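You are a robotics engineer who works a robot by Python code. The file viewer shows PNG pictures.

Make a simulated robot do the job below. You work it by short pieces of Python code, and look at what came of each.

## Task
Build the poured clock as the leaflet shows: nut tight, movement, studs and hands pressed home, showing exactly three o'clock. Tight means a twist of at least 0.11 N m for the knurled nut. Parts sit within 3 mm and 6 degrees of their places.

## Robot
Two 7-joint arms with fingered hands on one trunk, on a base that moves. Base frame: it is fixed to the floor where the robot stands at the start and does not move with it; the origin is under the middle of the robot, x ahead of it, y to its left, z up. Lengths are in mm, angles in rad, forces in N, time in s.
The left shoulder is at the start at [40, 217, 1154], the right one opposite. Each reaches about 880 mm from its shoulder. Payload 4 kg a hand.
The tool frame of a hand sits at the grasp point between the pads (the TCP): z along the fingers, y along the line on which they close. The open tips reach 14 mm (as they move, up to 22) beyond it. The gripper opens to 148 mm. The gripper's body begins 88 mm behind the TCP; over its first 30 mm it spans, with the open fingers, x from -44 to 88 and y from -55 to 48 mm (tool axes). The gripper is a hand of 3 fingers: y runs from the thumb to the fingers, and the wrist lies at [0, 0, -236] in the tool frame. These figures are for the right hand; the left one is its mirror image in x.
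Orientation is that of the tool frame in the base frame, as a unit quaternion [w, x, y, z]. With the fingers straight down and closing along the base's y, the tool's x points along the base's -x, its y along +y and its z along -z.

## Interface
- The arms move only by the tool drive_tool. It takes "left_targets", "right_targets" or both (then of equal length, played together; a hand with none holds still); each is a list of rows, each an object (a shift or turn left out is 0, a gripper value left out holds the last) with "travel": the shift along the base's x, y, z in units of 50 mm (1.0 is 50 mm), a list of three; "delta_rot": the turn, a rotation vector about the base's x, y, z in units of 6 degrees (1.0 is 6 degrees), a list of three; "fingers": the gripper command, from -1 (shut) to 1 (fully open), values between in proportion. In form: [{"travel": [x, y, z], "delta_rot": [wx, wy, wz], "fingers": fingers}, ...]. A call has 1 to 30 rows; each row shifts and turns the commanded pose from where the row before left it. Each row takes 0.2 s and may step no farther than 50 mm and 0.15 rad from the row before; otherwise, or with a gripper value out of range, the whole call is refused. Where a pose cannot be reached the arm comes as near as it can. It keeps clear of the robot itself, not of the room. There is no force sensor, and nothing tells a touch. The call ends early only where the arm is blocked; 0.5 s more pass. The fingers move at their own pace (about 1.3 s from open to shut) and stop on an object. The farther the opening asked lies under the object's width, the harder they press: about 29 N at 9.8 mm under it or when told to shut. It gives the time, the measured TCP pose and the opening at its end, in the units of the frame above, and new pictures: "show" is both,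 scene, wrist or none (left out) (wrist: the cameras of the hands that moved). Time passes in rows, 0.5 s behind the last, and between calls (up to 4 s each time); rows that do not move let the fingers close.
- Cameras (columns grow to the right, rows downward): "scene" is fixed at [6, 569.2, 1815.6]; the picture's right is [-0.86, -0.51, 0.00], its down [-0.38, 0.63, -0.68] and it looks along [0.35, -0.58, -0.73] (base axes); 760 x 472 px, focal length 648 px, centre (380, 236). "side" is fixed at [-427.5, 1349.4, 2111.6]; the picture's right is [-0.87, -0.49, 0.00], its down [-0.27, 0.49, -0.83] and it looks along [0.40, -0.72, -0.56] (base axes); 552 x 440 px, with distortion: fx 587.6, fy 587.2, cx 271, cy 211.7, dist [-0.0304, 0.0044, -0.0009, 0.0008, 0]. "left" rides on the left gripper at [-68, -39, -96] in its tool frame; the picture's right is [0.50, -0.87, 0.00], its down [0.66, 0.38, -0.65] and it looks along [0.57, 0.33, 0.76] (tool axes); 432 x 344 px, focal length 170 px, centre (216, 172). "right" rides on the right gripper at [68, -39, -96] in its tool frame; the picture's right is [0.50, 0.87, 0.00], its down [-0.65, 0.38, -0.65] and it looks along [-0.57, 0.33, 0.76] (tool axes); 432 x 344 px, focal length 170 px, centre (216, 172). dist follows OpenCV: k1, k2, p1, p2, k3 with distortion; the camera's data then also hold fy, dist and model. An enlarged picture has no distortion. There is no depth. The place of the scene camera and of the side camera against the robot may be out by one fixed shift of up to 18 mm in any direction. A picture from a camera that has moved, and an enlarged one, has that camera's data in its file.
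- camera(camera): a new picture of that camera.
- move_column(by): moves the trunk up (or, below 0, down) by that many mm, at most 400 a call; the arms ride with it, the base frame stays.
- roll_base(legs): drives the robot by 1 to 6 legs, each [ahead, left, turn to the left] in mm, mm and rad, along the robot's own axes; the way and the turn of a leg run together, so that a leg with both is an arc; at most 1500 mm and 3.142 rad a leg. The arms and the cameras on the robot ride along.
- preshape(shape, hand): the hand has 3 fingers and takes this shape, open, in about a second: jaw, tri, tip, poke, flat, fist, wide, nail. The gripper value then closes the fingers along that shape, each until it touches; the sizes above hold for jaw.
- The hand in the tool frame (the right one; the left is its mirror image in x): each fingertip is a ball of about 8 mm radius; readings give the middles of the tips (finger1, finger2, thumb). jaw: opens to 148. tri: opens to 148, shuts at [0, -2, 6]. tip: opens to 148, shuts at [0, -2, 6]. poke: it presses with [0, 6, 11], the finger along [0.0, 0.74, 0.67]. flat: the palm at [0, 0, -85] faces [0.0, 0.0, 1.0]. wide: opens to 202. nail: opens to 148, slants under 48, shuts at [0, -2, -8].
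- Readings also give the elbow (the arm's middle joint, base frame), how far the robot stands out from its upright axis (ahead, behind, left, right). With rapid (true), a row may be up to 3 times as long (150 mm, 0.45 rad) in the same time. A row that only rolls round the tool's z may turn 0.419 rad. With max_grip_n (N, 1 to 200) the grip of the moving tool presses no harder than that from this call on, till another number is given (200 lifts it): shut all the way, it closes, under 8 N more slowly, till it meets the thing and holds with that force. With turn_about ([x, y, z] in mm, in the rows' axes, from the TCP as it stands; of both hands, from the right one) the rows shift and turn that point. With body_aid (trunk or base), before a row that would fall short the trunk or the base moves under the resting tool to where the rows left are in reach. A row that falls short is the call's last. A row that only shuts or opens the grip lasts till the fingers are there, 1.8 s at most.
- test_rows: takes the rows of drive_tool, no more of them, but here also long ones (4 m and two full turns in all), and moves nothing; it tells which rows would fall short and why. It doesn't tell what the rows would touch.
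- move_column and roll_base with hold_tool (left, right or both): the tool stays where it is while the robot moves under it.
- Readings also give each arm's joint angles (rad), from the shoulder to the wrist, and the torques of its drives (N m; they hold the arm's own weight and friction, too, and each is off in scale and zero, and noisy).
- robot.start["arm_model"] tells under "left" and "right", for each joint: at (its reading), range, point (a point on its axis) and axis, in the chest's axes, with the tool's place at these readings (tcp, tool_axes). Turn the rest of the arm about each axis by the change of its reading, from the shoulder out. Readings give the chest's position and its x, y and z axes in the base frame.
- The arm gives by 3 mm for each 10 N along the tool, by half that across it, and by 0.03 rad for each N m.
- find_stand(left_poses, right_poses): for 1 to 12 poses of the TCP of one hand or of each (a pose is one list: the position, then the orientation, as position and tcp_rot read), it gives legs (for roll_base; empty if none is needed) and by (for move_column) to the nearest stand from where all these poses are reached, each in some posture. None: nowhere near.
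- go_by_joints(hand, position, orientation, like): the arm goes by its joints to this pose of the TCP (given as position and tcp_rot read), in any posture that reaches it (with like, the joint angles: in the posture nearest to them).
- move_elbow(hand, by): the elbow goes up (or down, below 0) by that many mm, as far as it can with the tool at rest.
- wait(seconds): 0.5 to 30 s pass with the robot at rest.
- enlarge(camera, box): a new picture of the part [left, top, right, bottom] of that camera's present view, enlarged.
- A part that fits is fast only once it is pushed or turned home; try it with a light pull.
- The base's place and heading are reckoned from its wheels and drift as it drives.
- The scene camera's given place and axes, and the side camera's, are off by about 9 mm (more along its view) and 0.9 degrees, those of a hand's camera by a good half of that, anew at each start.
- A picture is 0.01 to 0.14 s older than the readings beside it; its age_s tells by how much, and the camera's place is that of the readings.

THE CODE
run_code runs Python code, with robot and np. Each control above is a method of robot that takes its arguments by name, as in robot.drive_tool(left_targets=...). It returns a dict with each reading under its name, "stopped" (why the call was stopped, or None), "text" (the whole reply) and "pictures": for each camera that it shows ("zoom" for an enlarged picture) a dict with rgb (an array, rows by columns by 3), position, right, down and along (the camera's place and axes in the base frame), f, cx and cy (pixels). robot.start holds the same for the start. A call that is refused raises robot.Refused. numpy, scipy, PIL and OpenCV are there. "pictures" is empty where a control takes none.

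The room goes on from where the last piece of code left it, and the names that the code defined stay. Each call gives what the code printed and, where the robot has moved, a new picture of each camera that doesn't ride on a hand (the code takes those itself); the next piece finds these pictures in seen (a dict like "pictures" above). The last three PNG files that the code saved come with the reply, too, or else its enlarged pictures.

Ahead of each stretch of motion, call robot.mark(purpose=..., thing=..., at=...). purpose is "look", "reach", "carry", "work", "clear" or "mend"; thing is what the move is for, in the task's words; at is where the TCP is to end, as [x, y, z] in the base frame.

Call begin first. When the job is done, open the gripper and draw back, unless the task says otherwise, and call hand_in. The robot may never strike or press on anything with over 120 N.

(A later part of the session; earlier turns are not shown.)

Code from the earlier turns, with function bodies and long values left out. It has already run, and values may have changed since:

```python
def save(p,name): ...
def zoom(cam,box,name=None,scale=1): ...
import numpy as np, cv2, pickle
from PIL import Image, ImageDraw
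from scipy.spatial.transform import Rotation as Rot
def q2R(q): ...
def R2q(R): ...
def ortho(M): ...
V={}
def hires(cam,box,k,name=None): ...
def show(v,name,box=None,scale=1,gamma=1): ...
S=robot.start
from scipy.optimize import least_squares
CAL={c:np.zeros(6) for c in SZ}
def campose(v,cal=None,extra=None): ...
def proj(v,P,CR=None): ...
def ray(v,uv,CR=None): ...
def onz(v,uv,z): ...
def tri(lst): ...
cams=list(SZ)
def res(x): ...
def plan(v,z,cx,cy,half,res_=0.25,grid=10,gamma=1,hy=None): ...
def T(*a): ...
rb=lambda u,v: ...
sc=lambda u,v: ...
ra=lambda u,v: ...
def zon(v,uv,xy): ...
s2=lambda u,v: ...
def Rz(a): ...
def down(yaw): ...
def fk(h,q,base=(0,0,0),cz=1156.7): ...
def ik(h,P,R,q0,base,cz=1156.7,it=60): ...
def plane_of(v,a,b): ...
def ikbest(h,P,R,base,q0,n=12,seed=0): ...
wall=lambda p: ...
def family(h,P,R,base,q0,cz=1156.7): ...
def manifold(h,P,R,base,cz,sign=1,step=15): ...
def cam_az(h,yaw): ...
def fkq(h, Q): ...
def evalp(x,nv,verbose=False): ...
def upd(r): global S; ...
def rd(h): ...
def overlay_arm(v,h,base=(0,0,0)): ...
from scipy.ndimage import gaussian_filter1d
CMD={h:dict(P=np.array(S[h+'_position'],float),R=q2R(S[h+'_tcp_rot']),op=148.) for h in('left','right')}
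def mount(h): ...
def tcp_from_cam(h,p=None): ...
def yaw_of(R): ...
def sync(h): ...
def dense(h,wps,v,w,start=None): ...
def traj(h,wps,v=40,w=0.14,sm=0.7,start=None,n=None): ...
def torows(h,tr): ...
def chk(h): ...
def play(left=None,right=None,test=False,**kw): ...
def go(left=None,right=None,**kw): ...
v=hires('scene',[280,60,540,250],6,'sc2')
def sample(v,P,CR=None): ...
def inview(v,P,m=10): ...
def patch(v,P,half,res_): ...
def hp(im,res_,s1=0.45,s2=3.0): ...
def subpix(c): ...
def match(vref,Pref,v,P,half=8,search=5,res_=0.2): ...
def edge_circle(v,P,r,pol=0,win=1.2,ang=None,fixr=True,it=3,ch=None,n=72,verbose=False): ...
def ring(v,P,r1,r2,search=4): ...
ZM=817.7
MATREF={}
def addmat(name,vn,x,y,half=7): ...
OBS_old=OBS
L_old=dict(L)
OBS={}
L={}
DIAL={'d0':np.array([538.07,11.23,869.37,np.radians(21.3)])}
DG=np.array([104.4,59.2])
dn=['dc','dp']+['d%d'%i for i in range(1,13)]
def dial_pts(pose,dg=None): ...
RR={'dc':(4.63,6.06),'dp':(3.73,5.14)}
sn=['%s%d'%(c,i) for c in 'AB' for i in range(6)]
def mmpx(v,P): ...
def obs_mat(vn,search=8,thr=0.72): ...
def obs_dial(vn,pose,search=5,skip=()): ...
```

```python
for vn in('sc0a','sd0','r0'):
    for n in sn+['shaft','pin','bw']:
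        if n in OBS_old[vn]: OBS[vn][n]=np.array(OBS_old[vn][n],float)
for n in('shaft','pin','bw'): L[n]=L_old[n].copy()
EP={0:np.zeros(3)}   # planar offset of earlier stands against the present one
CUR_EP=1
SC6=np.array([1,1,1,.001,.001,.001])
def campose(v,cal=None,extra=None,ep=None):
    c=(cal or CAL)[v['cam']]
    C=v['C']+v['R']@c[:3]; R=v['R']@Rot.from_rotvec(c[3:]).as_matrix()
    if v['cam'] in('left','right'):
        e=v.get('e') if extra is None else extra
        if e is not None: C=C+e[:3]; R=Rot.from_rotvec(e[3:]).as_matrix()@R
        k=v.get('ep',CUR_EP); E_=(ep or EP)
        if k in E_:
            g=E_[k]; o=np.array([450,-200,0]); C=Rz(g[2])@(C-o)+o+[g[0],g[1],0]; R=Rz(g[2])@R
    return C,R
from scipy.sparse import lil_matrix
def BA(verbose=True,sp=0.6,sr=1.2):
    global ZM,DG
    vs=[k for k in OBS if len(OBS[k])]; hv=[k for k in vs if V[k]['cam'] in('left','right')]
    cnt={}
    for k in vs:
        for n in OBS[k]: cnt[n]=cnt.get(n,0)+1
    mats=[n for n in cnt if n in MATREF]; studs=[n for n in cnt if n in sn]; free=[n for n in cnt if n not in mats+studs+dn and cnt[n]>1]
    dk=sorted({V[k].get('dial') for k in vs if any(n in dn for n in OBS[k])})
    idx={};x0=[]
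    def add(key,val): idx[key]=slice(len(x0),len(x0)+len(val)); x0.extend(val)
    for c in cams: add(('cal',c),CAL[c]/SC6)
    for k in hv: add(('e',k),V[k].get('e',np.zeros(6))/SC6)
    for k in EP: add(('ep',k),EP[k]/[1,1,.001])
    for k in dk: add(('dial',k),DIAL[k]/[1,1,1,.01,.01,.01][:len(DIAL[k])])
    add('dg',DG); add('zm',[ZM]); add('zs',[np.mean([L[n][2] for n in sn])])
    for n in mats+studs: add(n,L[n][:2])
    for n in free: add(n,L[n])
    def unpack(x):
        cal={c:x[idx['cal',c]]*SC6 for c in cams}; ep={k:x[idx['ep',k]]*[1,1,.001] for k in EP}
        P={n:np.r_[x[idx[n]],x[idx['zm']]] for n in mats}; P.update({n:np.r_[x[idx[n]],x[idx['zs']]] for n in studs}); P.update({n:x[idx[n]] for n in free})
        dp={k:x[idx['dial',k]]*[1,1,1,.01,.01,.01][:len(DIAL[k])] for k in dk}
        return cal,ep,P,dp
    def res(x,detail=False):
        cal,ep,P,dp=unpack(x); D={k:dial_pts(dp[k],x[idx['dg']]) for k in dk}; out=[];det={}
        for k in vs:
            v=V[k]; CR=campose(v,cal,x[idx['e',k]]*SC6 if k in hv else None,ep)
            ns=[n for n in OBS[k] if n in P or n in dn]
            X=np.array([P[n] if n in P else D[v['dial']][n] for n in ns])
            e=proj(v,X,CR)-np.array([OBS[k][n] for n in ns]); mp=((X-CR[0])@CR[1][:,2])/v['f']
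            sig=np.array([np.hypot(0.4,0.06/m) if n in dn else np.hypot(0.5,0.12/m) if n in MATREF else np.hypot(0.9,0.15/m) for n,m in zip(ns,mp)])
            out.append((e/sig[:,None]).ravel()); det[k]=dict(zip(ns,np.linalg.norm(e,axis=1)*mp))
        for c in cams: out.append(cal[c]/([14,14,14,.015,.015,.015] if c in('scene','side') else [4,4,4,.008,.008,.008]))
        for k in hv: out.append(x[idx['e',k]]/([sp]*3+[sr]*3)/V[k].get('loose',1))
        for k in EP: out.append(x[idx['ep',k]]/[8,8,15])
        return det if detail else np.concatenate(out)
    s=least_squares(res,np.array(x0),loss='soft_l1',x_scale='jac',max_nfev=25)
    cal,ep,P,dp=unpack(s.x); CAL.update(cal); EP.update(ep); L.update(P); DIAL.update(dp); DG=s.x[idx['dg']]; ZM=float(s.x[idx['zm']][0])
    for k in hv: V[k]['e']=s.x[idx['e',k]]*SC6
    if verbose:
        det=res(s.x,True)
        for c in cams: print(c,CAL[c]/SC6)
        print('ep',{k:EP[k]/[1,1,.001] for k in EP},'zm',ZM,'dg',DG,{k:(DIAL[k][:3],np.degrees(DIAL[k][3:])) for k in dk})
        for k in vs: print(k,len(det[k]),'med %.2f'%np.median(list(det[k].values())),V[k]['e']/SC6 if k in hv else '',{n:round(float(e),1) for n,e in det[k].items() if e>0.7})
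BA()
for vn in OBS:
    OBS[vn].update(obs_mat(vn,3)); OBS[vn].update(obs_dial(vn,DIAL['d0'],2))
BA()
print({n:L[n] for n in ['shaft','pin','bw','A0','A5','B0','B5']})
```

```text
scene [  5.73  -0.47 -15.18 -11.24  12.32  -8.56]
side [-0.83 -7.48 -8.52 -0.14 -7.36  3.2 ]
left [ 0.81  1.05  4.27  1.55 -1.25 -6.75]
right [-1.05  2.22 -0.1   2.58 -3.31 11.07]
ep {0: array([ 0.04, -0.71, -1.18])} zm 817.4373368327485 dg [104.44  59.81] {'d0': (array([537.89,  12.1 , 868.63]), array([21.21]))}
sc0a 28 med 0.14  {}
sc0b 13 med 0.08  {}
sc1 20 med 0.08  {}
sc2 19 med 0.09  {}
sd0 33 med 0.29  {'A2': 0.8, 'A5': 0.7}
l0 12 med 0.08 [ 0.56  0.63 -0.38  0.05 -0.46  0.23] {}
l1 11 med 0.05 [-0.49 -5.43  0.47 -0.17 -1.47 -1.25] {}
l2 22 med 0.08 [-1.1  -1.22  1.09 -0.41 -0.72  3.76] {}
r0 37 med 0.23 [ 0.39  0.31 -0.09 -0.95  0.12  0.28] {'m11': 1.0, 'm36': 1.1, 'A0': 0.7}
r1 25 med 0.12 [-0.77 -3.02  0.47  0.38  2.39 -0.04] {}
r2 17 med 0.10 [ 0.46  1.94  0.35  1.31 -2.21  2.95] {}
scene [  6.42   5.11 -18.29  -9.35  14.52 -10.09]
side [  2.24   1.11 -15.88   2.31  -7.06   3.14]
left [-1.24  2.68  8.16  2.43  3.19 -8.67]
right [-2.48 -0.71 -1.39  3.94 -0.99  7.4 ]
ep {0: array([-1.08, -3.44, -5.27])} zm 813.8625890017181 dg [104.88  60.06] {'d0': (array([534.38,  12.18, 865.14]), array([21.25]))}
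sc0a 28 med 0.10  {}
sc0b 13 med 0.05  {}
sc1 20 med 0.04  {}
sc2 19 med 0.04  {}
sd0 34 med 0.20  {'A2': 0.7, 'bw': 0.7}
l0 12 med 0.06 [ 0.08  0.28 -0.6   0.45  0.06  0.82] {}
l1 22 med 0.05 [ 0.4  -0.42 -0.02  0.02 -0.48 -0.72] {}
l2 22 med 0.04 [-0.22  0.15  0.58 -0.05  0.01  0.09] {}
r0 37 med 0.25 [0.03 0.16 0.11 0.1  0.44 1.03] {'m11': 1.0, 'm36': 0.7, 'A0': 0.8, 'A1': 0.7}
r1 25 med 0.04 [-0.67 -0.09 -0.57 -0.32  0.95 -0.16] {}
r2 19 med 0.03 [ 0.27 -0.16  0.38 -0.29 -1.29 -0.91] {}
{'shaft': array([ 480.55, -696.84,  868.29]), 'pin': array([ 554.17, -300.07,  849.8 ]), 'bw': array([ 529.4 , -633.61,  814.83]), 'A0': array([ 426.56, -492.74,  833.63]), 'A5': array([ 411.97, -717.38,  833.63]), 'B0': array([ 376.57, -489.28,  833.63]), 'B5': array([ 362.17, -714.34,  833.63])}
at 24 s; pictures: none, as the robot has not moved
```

```python
import inspect
BA(False);BA(False);BA()
def tips_world(h,v=None,tips=None):
    P,R=tcp_from_cam(h,v); return P+np.array(tips if tips is not None else S[h+'_fingertips'])@R.T
def draw_balls(v,X,r=8,im=None,col=(255,255,0)):
    im=v['rgb'].copy() if im is None else im; C,R=campose(v)
    for x in X:
        d=x-C; D=np.linalg.norm(d); d/=D; a=np.cross(d,[0,0,1.]); a/=np.linalg.norm(a); b=np.cross(d,a)
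        t=np.linspace(0,2*np.pi,60); rr=r*np.sqrt(1-(r/D)**2)
        uv=proj(v,x-d*r*r/D+rr*(np.outer(np.cos(t),a)+np.outer(np.sin(t),b)))
        cv2.polylines(im,[(uv*16-8).astype(np.int32)],True,col,1,cv2.LINE_AA,4)
    return im
v=dict(V['l2']); v['e']=np.zeros(6)
show(draw_balls(v,tips_world('left',v)),'a.png',box=[150,550,1150,1200],gamma=0.7)
v=hires('scene',[195,170,290,250],6,'tmp'); show(draw_balls(v,tips_world('left')),'b.png',scale=2,gamma=0.7)
v=hires('scene',[400,45,500,135],6,'tmp'); show(draw_balls(v,tips_world('right')),'c.png',scale=2,gamma=0.7)
```

```text
scene [  6.42   5.11 -18.29  -9.35  14.52 -10.09]
side [  2.24   1.11 -15.88   2.31  -7.06   3.14]
left [-1.24  2.68  8.16  2.43  3.19 -8.67]
right [-2.48 -0.71 -1.39  3.94 -0.99  7.4 ]
ep {0: array([-1.08, -3.44, -5.27])} zm 813.8628499975871 dg [104.88  60.06] {'d0': (array([534.38,  12.18, 865.14]), array([21.25]))}
sc0a 28 med 0.10  {}
sc0b 13 med 0.05  {}
sc1 20 med 0.04  {}
sc2 19 med 0.04  {}
sd0 34 med 0.20  {'A2': 0.7, 'bw': 0.7}
l0 12 med 0.06 [ 0.08  0.28 -0.6   0.45  0.06  0.82] {}
l1 22 med 0.05 [ 0.4  -0.42 -0.02  0.02 -0.48 -0.72] {}
l2 22 med 0.04 [-0.22  0.15  0.58 -0.05  0.01  0.09] {}
r0 37 med 0.25 [0.03 0.16 0.11 0.1  0.44 1.03] {'m11': 1.0, 'm36': 0.7, 'A0': 0.8, 'A1': 0.7}
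r1 25 med 0.04 [-0.67 -0.09 -0.57 -0.32  0.95 -0.16] {}
r2 19 med 0.03 [ 0.27 -0.16  0.38 -0.29 -1.29 -0.91] {}
at 24 s; pictures: a.png, b.png, c.png
```

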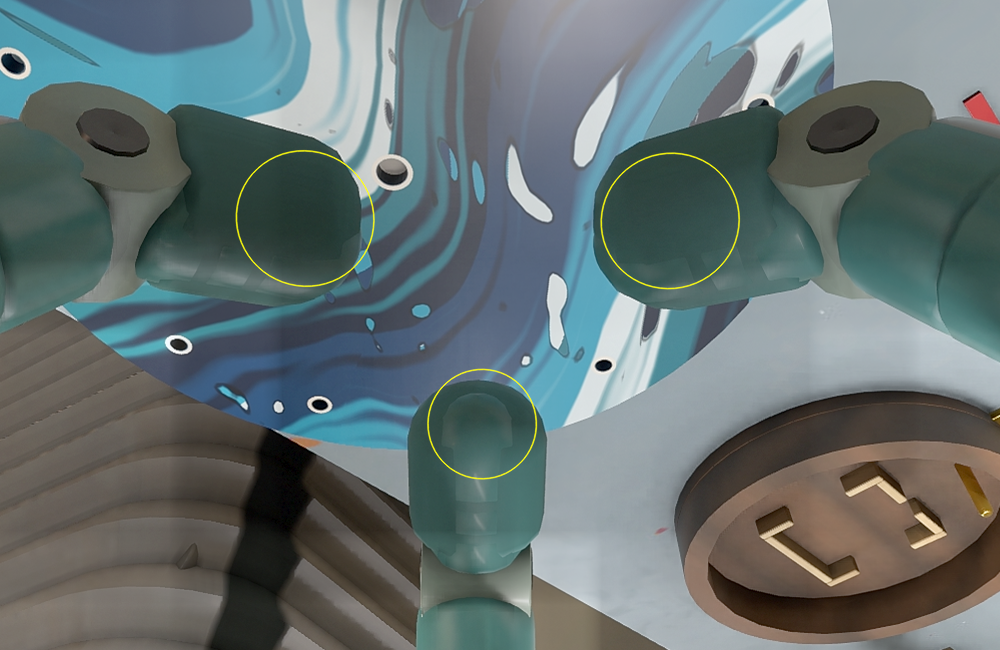

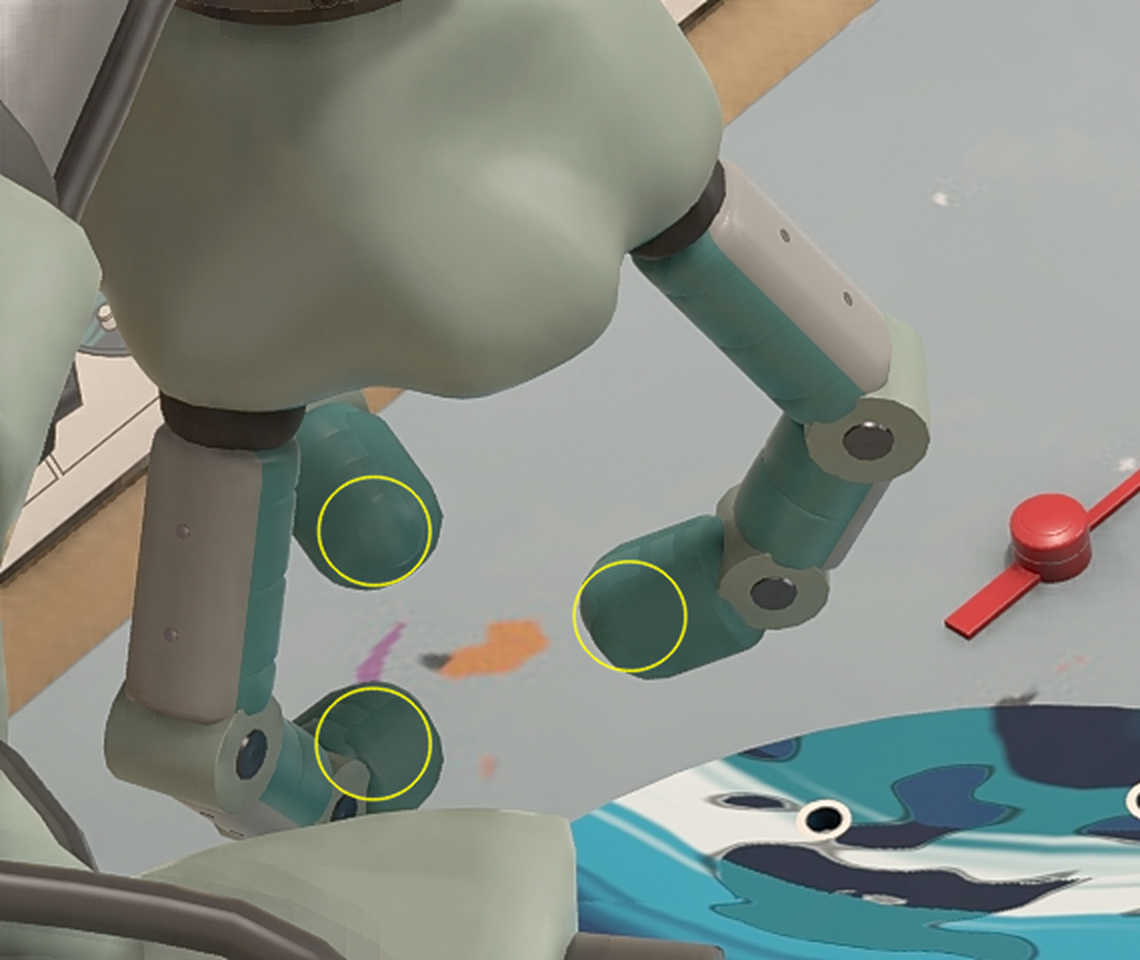

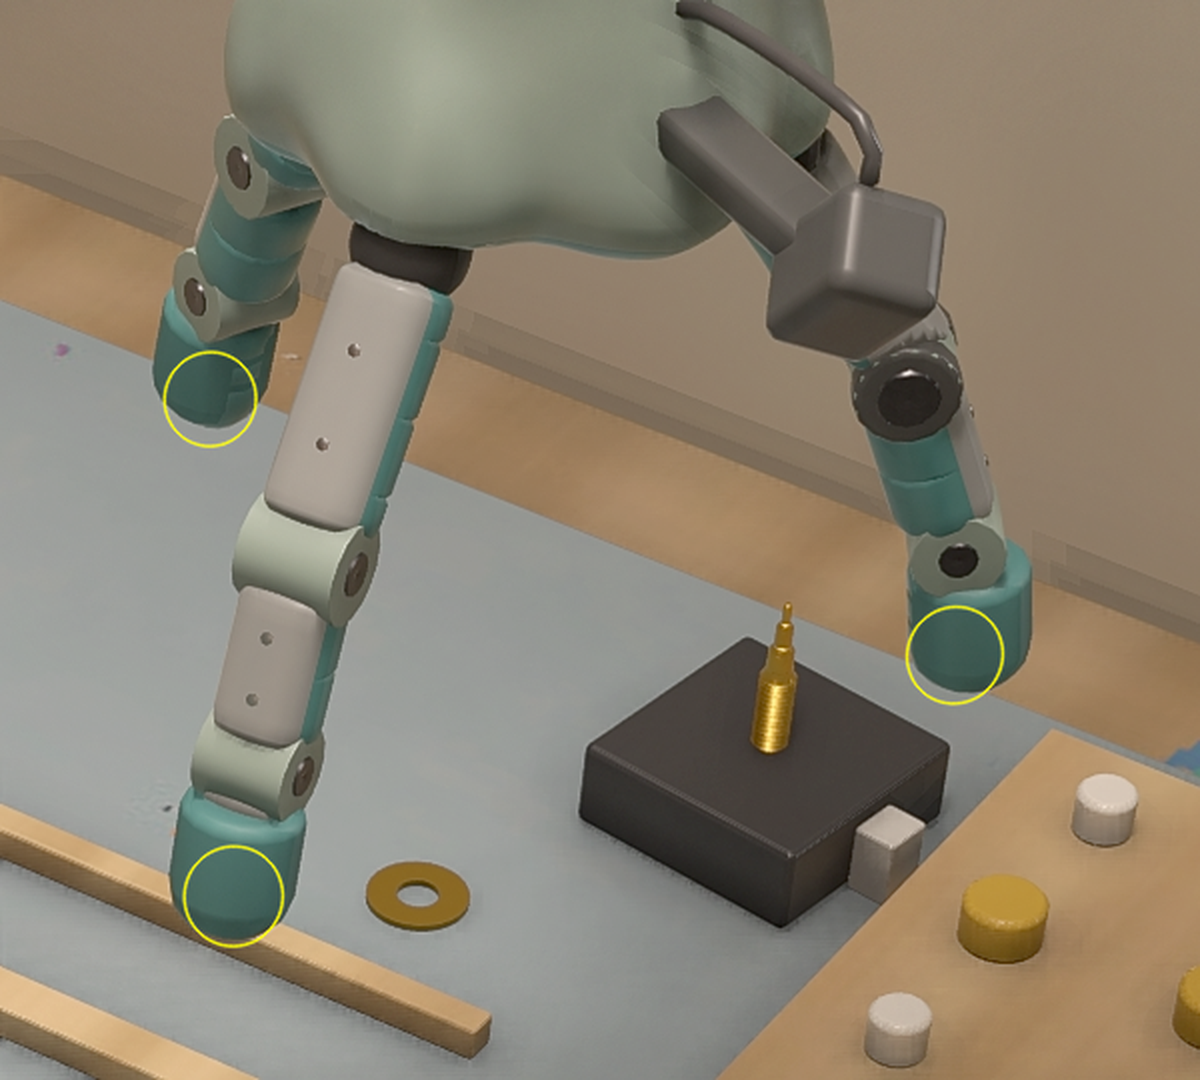

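```python
sync('right')
robot.mark(purpose='reach',thing='movement',at=[480.5,-696.8,849])
tr=traj('right',[dict(P=[474,-660,960],R=down(-60),op=50),dict(P=[480.5,-696.8,895],op=30,v=30)])
go(right=tr); chk('right'); print(S['right_elbow'],wall(S['right_elbow']))
v=hires('right',[60,0,432,285],4,'r3'); show(v,'a.png',gamma=0.7)
```

```text
right t=27.1 P=[ 479.5 -697.8  897.2] q=[0.0, 0.5, 0.866, 0.002] op=30.2 j=[ 1.55  0.73 -1.6   0.99  2.16 -1.85 -0.04]
   cam-TCP [ 480.34 -696.41  897.45] yaw -59.91 err [-0.16  0.39  2.45] rot err mrad [1.4  1.34 1.65]
   tips [[20.1, 11.1, 5.9], [-19.7, 11.0, 5.8], [0.3, -22.5, 6.9]] tq [18.84, 0.81, 5.85, 0.38, 0.16, -0.12, 0.22]
[199.0, -631.0, 1148.0] 159.55949999999996
at 27 s; pictures: scene, side, a.png
```

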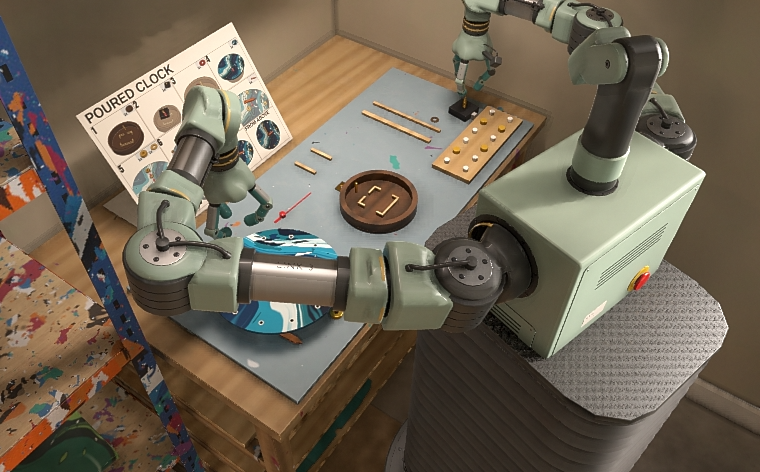

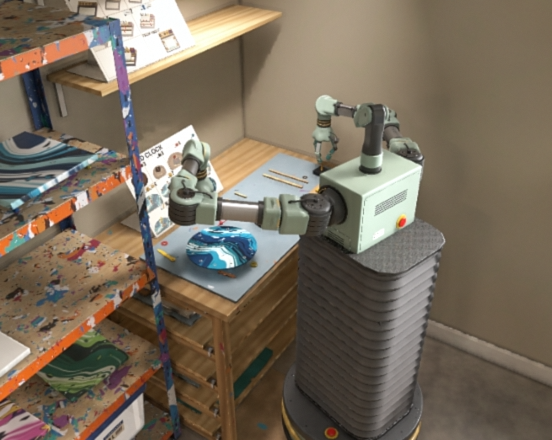

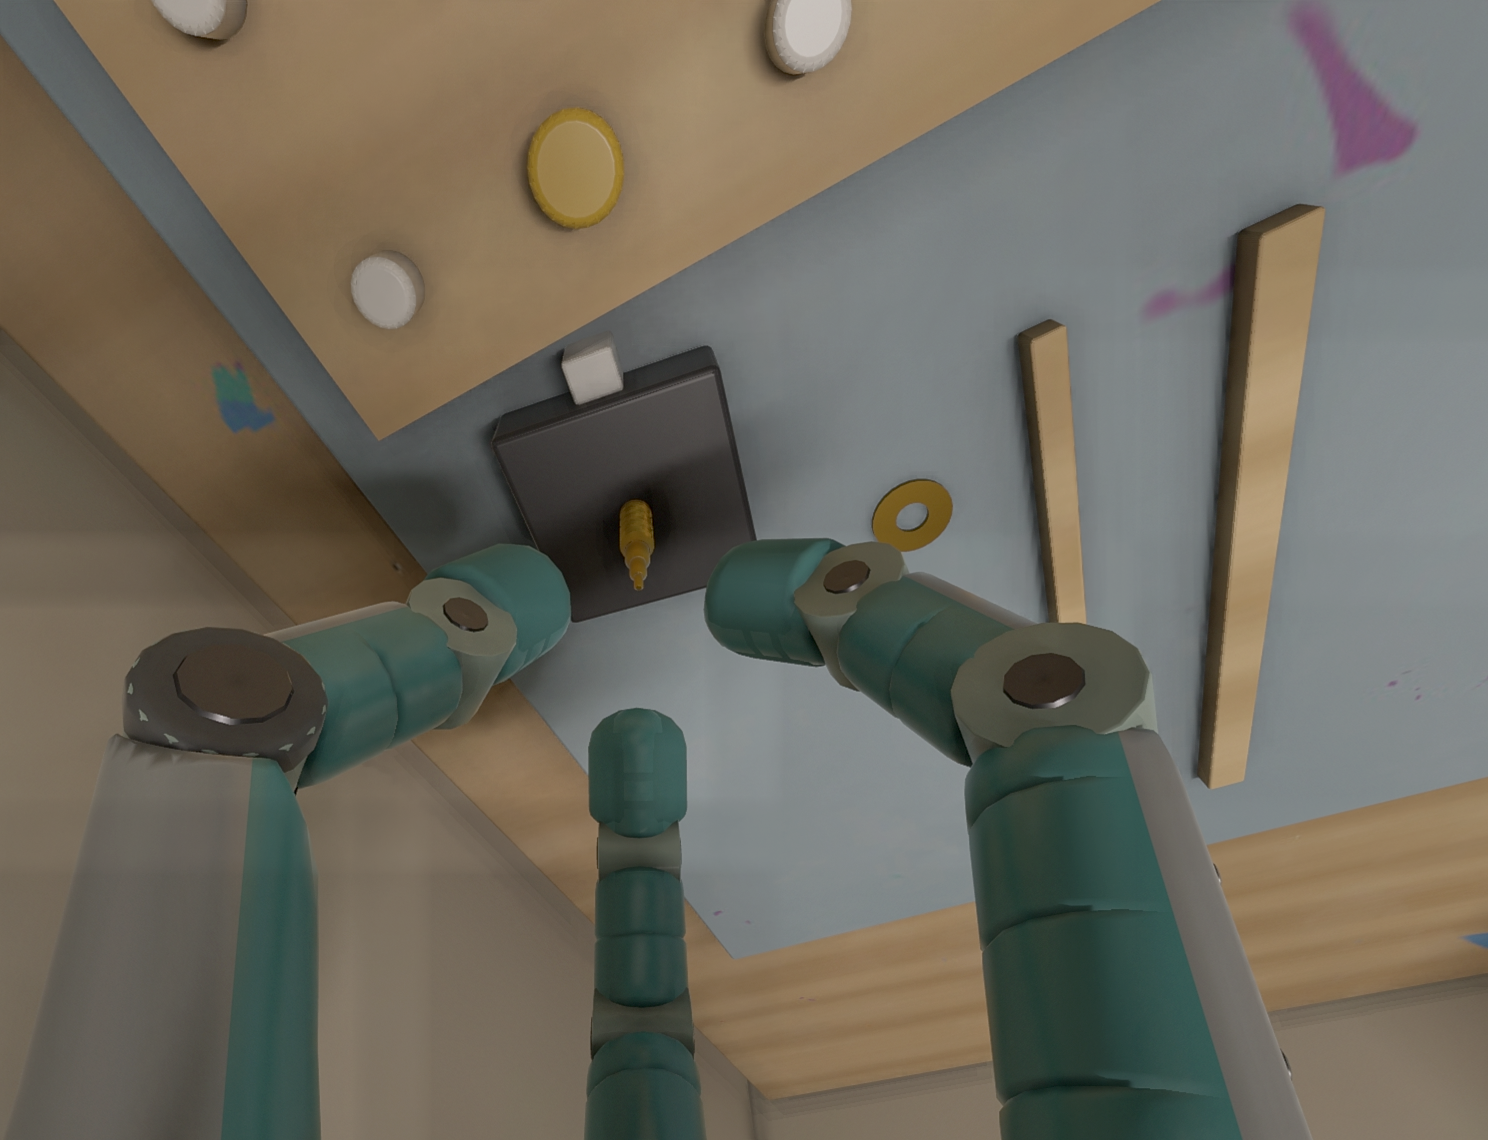

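```python
def addview(vn,manual=None,dial=None,search=4):
    v=V[vn]; v.setdefault('ep',CUR_EP)
    o=obs_mat(vn,search)
    if dial: v['dial']=dial; o.update(obs_dial(vn,DIAL[dial],search))
    if manual: o.update({k:np.array(u,float) for k,u in manual.items()})
    OBS[vn]=o; print(vn,list(o))
addmat('m21','sc2',*onz(V['sc2'],proj(V['r3'],onz(V['r3'],(1165,303),ZM))*0+proj(V['sc2'],onz(V['r3'],(1165,303),ZM)),ZM)[:2],6)
Q,r_,_,_=edge_circle(V['r3'],L['bw'],4.6,pol=-1,fixr=False); print(Q,r_, edge_circle(V['r3'],L['bw'],11,pol=1,fixr=False,ang=np.r_[np.arange(0,360,5)]))
addview('r3',dict(shaft=(638.5,586.5),A4=(576,168),A5=(384,292),bw=proj(V['r3'],Q)))
for vn in('sc0a','r0','r2','sd0'): OBS[vn].update({k:u for k,u in obs_mat(vn,3).items() if k=='m21'})
BA()
def edge_line(v,A,B,win=1.5,pol=0,n=30):
    """find edge offset along the horizontal normal (to the left of A->B); returns points"""
    A=np.array(A,float);B=np.array(B,float);u=(B-A)/np.linalg.norm(B-A);nn=np.array([-u[1],u[0],0])
    t=np.arange(-win-0.4,win+0.41,0.04);base_=A+(B-A)*np.linspace(0,1,n)[:,None]
    im=sample(v,base_[:,None,:]+nn*t[None,:,None]); g=gaussian_filter1d(im,4,axis=1,order=1)
    g=np.linalg.norm(g,axis=2) if pol==0 else pol*g.mean(2)
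    g=g[:,10:-10];e=t[10:-10][g.argmax(1)]; s=np.linspace(-.5,.5,n); w=np.ones(n)
    for j in range(10):
        c=np.polyfit(s,e,1,w=w); r_=e-np.polyval(c,s); w=1/(1+(r_/max(0.08,0.6*0.7**j))**2)
    return A+nn*np.polyval(c,-.5),B+nn*np.polyval(c,.5),(np.abs(r_)<0.15).mean()
zt=ZM+19
Image.fromarray(plan(V['r3'],zt,480,-697,50,0.1,gamma=0.6)).save('a.png')
v=V['r3']; v0=dict(v); v0['e']=np.zeros(6)
show(draw_balls(v0,tips_world('right',v0)),'b.png',box=[400,450,900,900],scale=2,gamma=0.7)
print(L['shaft'],L['bw'])
```

```text
[ 528.9  -632.06  814.83] 4.098061261107245 (array([ 529.03, -632.15,  814.83]), np.float64(11.38000689015102), 0.07740538224640463, np.float64(0.6944444444444444))
r3 ['m3', 'm10', 'm16', 'm21', 'shaft', 'A4', 'A5', 'bw']
scene [  5.68   4.6  -17.29  -9.59  14.9   -9.81]
side [  1.09   0.5  -13.99   2.13  -6.63   3.35]
left [-1.07  2.8   8.15  2.44  2.96 -8.57]
right [-2.38 -0.36 -0.87  4.21 -0.68  7.36]
ep {0: array([-1.  , -3.26, -5.82])} zm 814.2497084018337 dg [104.77  59.99] {'d0': (array([534.56,  12.09, 865.49]), array([21.22]))}
sc0a 29 med 0.10  {'A4': 0.7}
sc0b 13 med 0.05  {}
sc1 20 med 0.04  {}
sc2 19 med 0.04  {}
sd0 34 med 0.19  {'bw': 0.7}
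l0 12 med 0.05 [ 0.19  0.25 -0.64  0.35 -0.05  1.06] {}
l1 22 med 0.05 [ 0.24 -0.53 -0.01 -0.01 -0.4  -0.48] {}
l2 22 med 0.04 [-0.16  0.11  0.59 -0.08  0.06 -0.21] {}
r0 38 med 0.21 [ 0.12  0.36  0.04  0.18 -0.02  0.78] {'m11': 1.0, 'm36': 0.8, 'A0': 0.9, 'A1': 0.8, 'B0': 0.8}
r1 25 med 0.04 [-1.11 -0.17 -0.35 -0.44  0.85 -0.32] {}
r2 19 med 0.04 [-0.05  0.31  0.55 -0.23 -1.24 -1.43] {}
r3 8 med 0.08 [ 0.26 -0.52 -0.14  0.42  0.29  0.51] {}
[ 480.3  -695.82  868.74] [ 529.09 -632.73  815.37]
at 27 s; pictures: a.png, b.png
```

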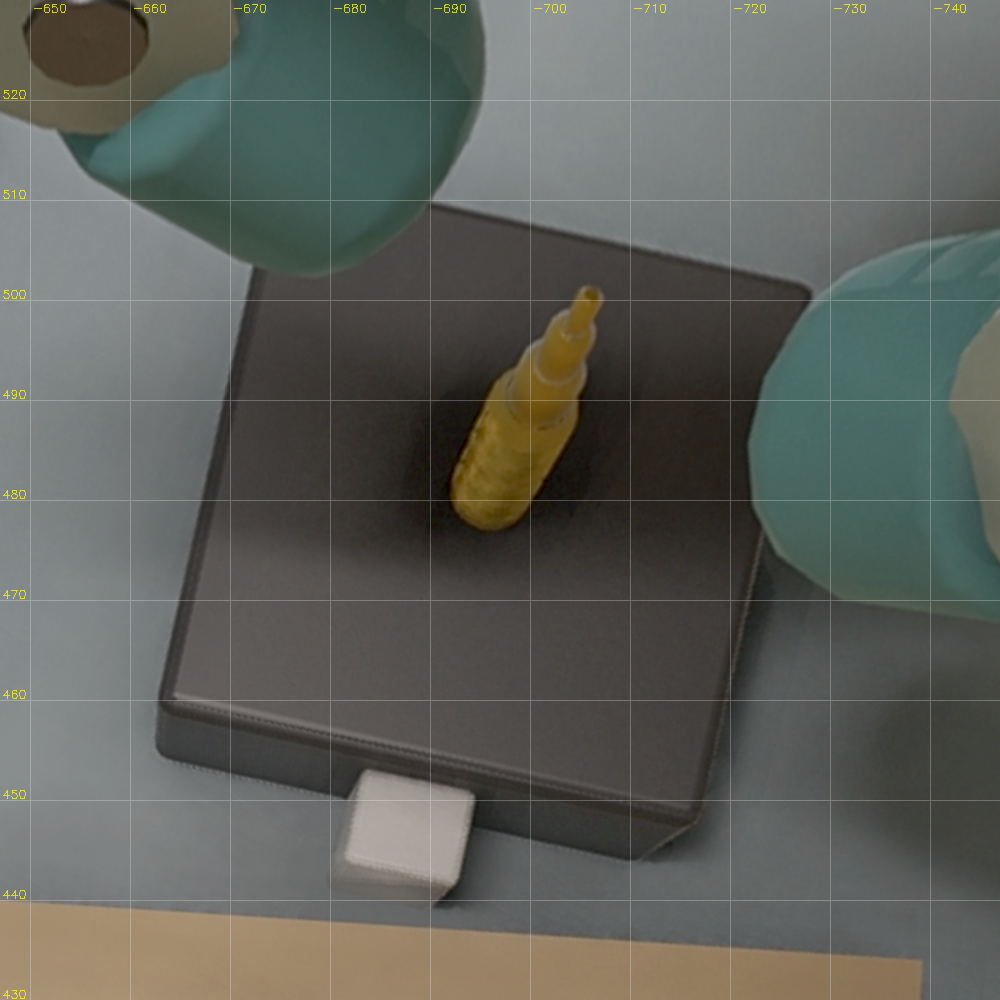

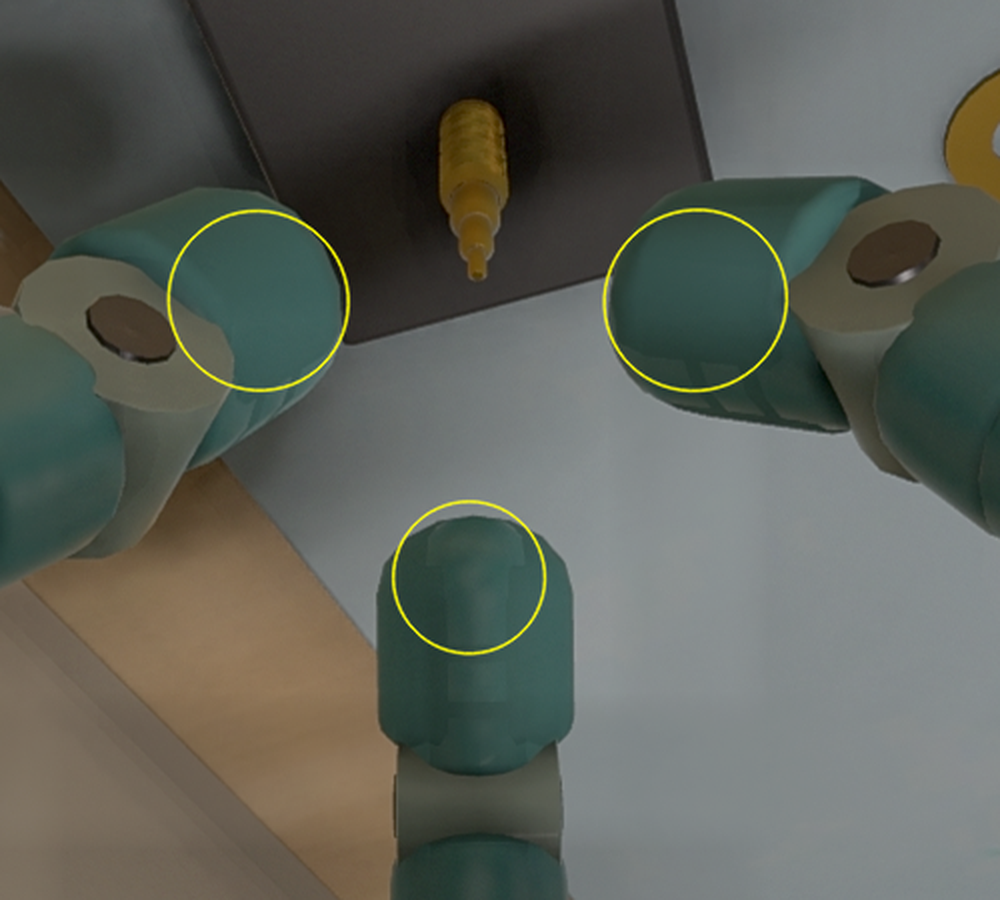

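```python
def true_tcp(v):
    C,R=campose(v); c=CAL[v['cam']]
    R0=R@Rot.from_rotvec(c[3:]).as_matrix().T; C0=C-R0@c[:3]
    t,Rm=mount(v['cam']); Rt=R0@Rm.T; return C0-Rt@t,Rt
def rel(h,d=(0,0,0),dyaw=0,**k):
    return dict(P=CMD[h]['P']+np.array(d,float),R=Rz(np.radians(dyaw))@CMD[h]['R'],**k)
def grip(h,op,n=None,hold=0):
    row={'fingers':float(op/74-1)}
    kw={} if n is None else dict(max_grip_n=n)
    r=upd(robot.drive_tool(**{h+'_targets':[row]+[{}]*hold},**kw)); CMD[h]['op']=op; return r
P,R=true_tcp(V['r3']); d=np.array([L['shaft'][0],L['shaft'][1],849.5])-P; print(d)
go(right=traj('right',[rel('right',d,op=22,v=16)])); chk('right')
v=hires('right',[150,80,290,220],6,'tmp'); show(v,'a.png',gamma=0.7)
v=hires('scene',[425,55,505,130],6,'tmp2'); show(v,'b.png',gamma=0.7,scale=2)
```

```text
[ -0.29   1.03 -47.78]
right t=28.5 P=[ 479.1 -695.2  849.9] q=[0.0, 0.5, 0.866, 0.002] op=21.1 j=[ 1.46  0.72 -1.58  0.97  2.08 -1.75 -0.09]
   cam-TCP [ 479.7  -695.98  849.11] yaw -59.94 err [-0.51 -0.21  1.89] rot err mrad [ 3.3  -0.62  0.98]
   tips [[17.7, 10.0, 6.2], [-15.9, 9.4, 5.9], [-0.5, -18.4, 6.2]] tq [18.22, 1.93, 5.75, 0.54, 0.0, 0.06, 0.2]
at 28 s; pictures: scene, side, a.png, b.png
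```

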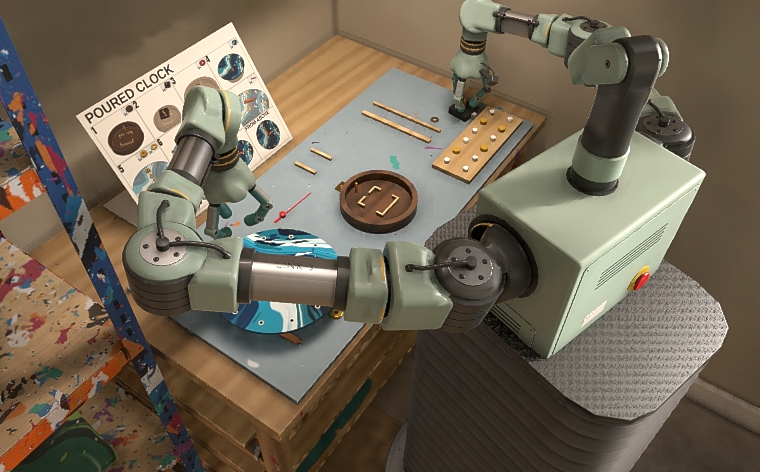

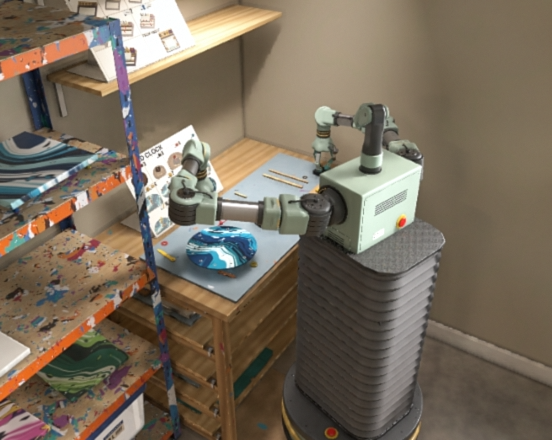

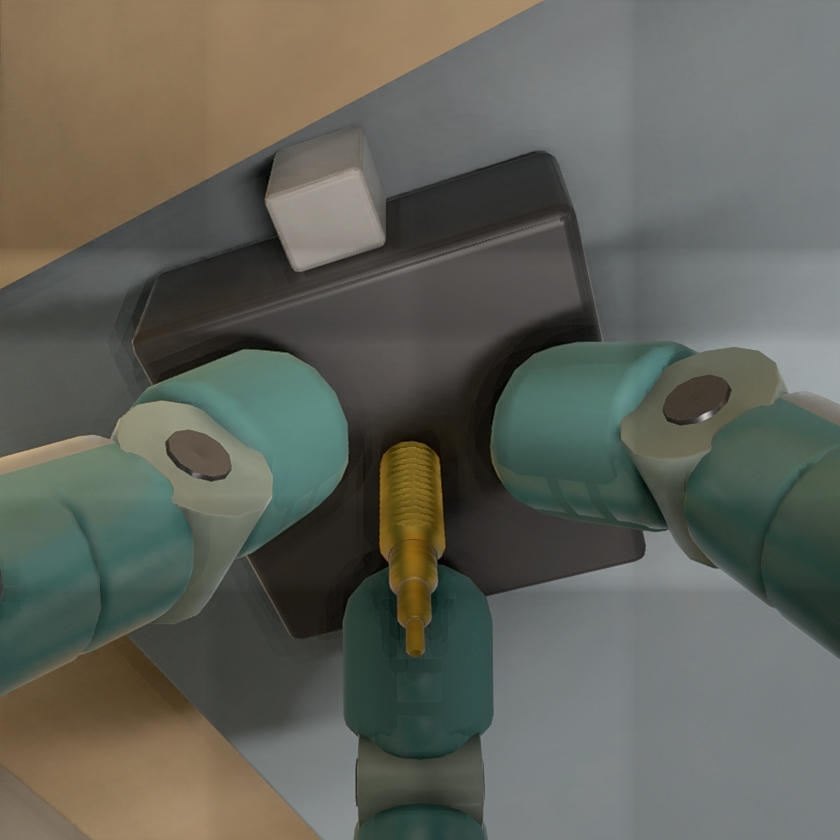

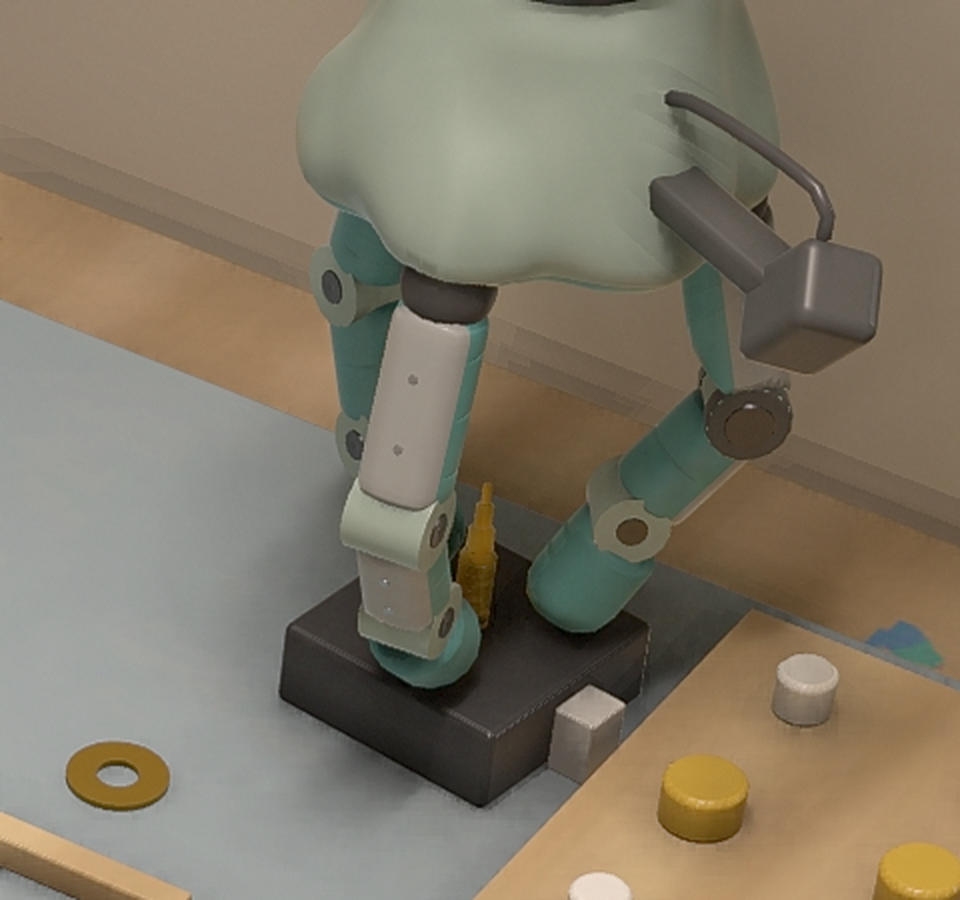

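```python
grip('right',0,n=25); chk('right')
v=hires('right',[150,80,290,220],6,'r4g'); show(v,'a.png',gamma=0.7)
v=hires('scene',[425,55,505,130],6,'tmp2'); show(v,'b.png',gamma=0.7,scale=2)
```

```text
right t=30.1 P=[ 478.9 -695.2  850. ] q=[0.0, 0.5, 0.866, 0.002] op=1.4 j=[ 1.46  0.72 -1.58  0.97  2.08 -1.75 -0.09]
   cam-TCP [ 479.6  -695.94  849.24] yaw -59.94 err [-0.61 -0.17  2.02] rot err mrad [ 2.69 -0.62  0.97]
   tips [[7.9, 3.1, 5.4], [-9.2, 6.8, 6.4], [0.6, -6.5, 5.8]] tq [18.73, 1.69, 5.89, 0.33, 0.12, 0.01, 0.16]
at 30 s; pictures: scene, side, a.png, b.png
```

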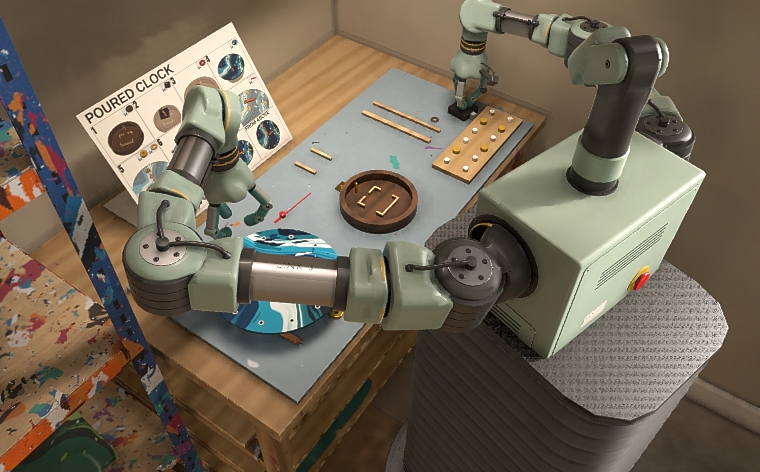

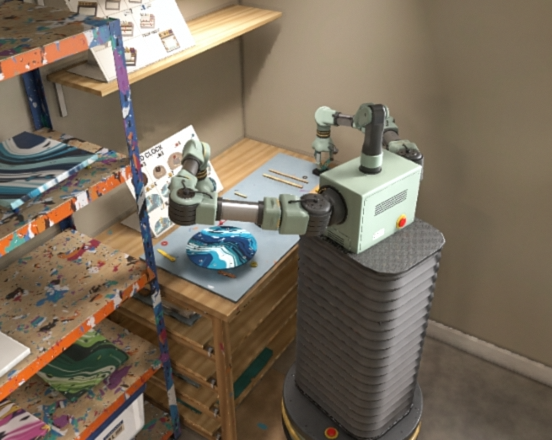

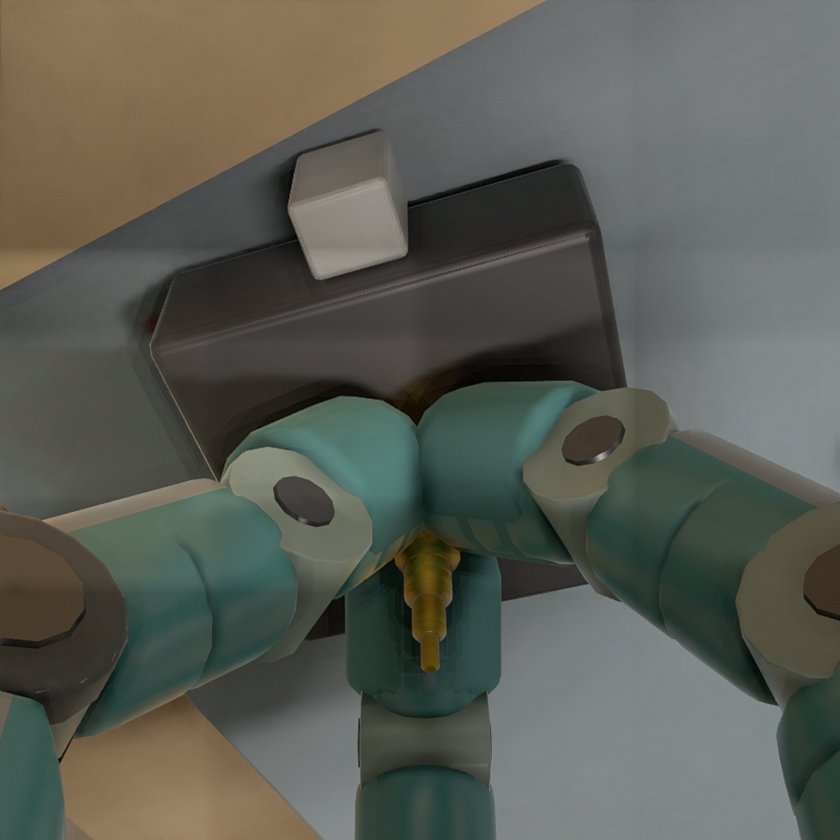

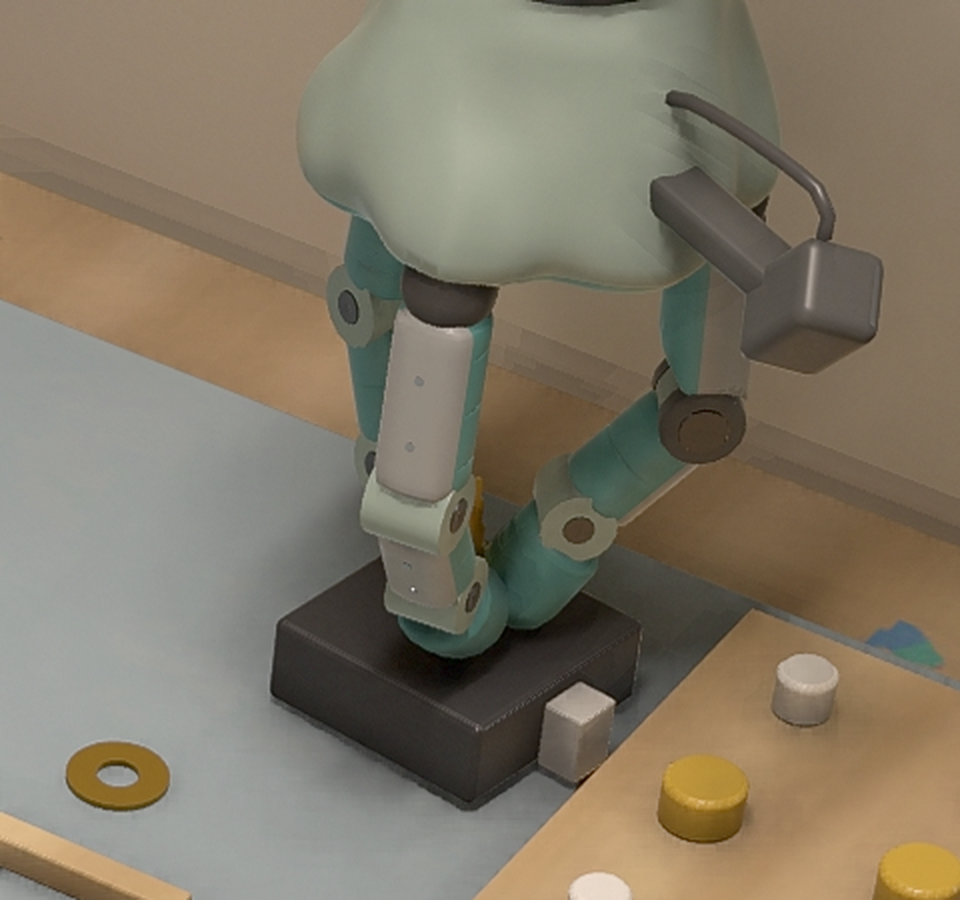

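```python
# tray model: centre, yaw, z of the holder's top; wall rectangles in the tray frame
def tray_edges(a=28.5,t=4.0,g=7.0,l=13.5):
    o=a+t; E=[]
    for s in(1,-1):
        E+= [((o,s*(g+1.5)),(o,s*(a-2)),(1,0)),((a,s*(g+1.5)),(a,s*(a-2)),(-1,0))]
        for q in(1,-1):
            E+= [((q*(o-2),s*o),(q*(o-l-2),s*o),(0,s)),((q*(a-2),s*a),(q*(o-l-2),s*a),(0,-s))]
    E+= [((-o,-a+2),(-o,a-2),(-1,0)),((-a,-a+2),(-a,a-2),(1,0))]
    return E
def measure_tray(v,pose,win=1.2,E=None):
    R=Rz(pose[3]); out=[]
    for A,B,nn in (E or tray_edges()):
        A3=R@np.r_[A,0]+pose[:3];B3=R@np.r_[B,0]+pose[:3];n3=R@np.r_[nn,0]
        if not(inview(v,A3) and inview(v,B3)): continue
        u=(B3-A3)/np.linalg.norm(B3-A3); sg=np.sign(np.array([-u[1],u[0],0])@n3)
        a_,b_,fr=edge_line(v,A3,B3,win,pol=-sg,n=20)
        if fr>0.8: out+=[(proj(v,a_),A,nn),(proj(v,b_),B,nn)]
    return out
def fit_tray(views,pose,win=1.5,fixz=False,it=3):
    pose=np.array(pose,float)
    for k in range(it):
        M=[(v,measure_tray(v,pose,win if k==0 else 0.9)) for v in views]
        def res(x):
            o=[];R=Rz(x[3])
            for v,m in M:
                for uv,A,nn in m:
                    q=R.T@(onz(v,uv,pose[2] if fixz else x[2])-x[:3]); outer=np.dot(A,nn)>0
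                    o.append((q[:2]-A)@nn-(x[4] if outer else x[5]))
            return np.r_[o,0.01*(x[2]-pose[2])]
        s=least_squares(res,np.r_[pose,0,0],loss='soft_l1',f_scale=0.1); pose=s.x[:4]
    return pose,s.x[4:],np.median(np.abs(s.fun)),[len(m) for v,m in M]
TR,w_,e_,n_=fit_tray([V['r1'],V['r2'],V['sc2']],[494.3,-295.7,832.5,np.radians(-4.1)],win=2)
print(TR[:3],np.degrees(TR[3]),w_,e_,n_)
for k in('r1','r2','sc2','l2'):
    p,w_,e_,n_=fit_tray([V[k]],TR,fixz=True); print(k,p[:3],np.degrees(p[3]),w_,e_,n_)
Image.fromarray(plan(V['r2'],TR[2],TR[0],TR[1],50,0.1,gamma=0.8)).save('a.png')
```

```text
[ 494.22 -295.78  831.67] -3.7441428424967587 [ 0.35 -0.24] 0.02899456317047494 [24, 28, 18]
r1 [ 494.21 -295.79  831.67] -3.738534103182656 [ 0.32 -0.25] 0.024892826493833176 [20]
r2 [ 494.23 -295.79  831.67] -3.7421761552793034 [ 0.35 -0.24] 0.011816089375124794 [28]
sc2 [ 494.25 -295.85  831.67] -3.738531318163001 [ 0.3  -0.28] 0.03581445029400748 [18]
l2 [ 494.03 -296.18  831.67] -3.7331989875360567 [ 0.37 -0.21] 0.04273040476830248 [18]
at 30 s; pictures: a.png
```

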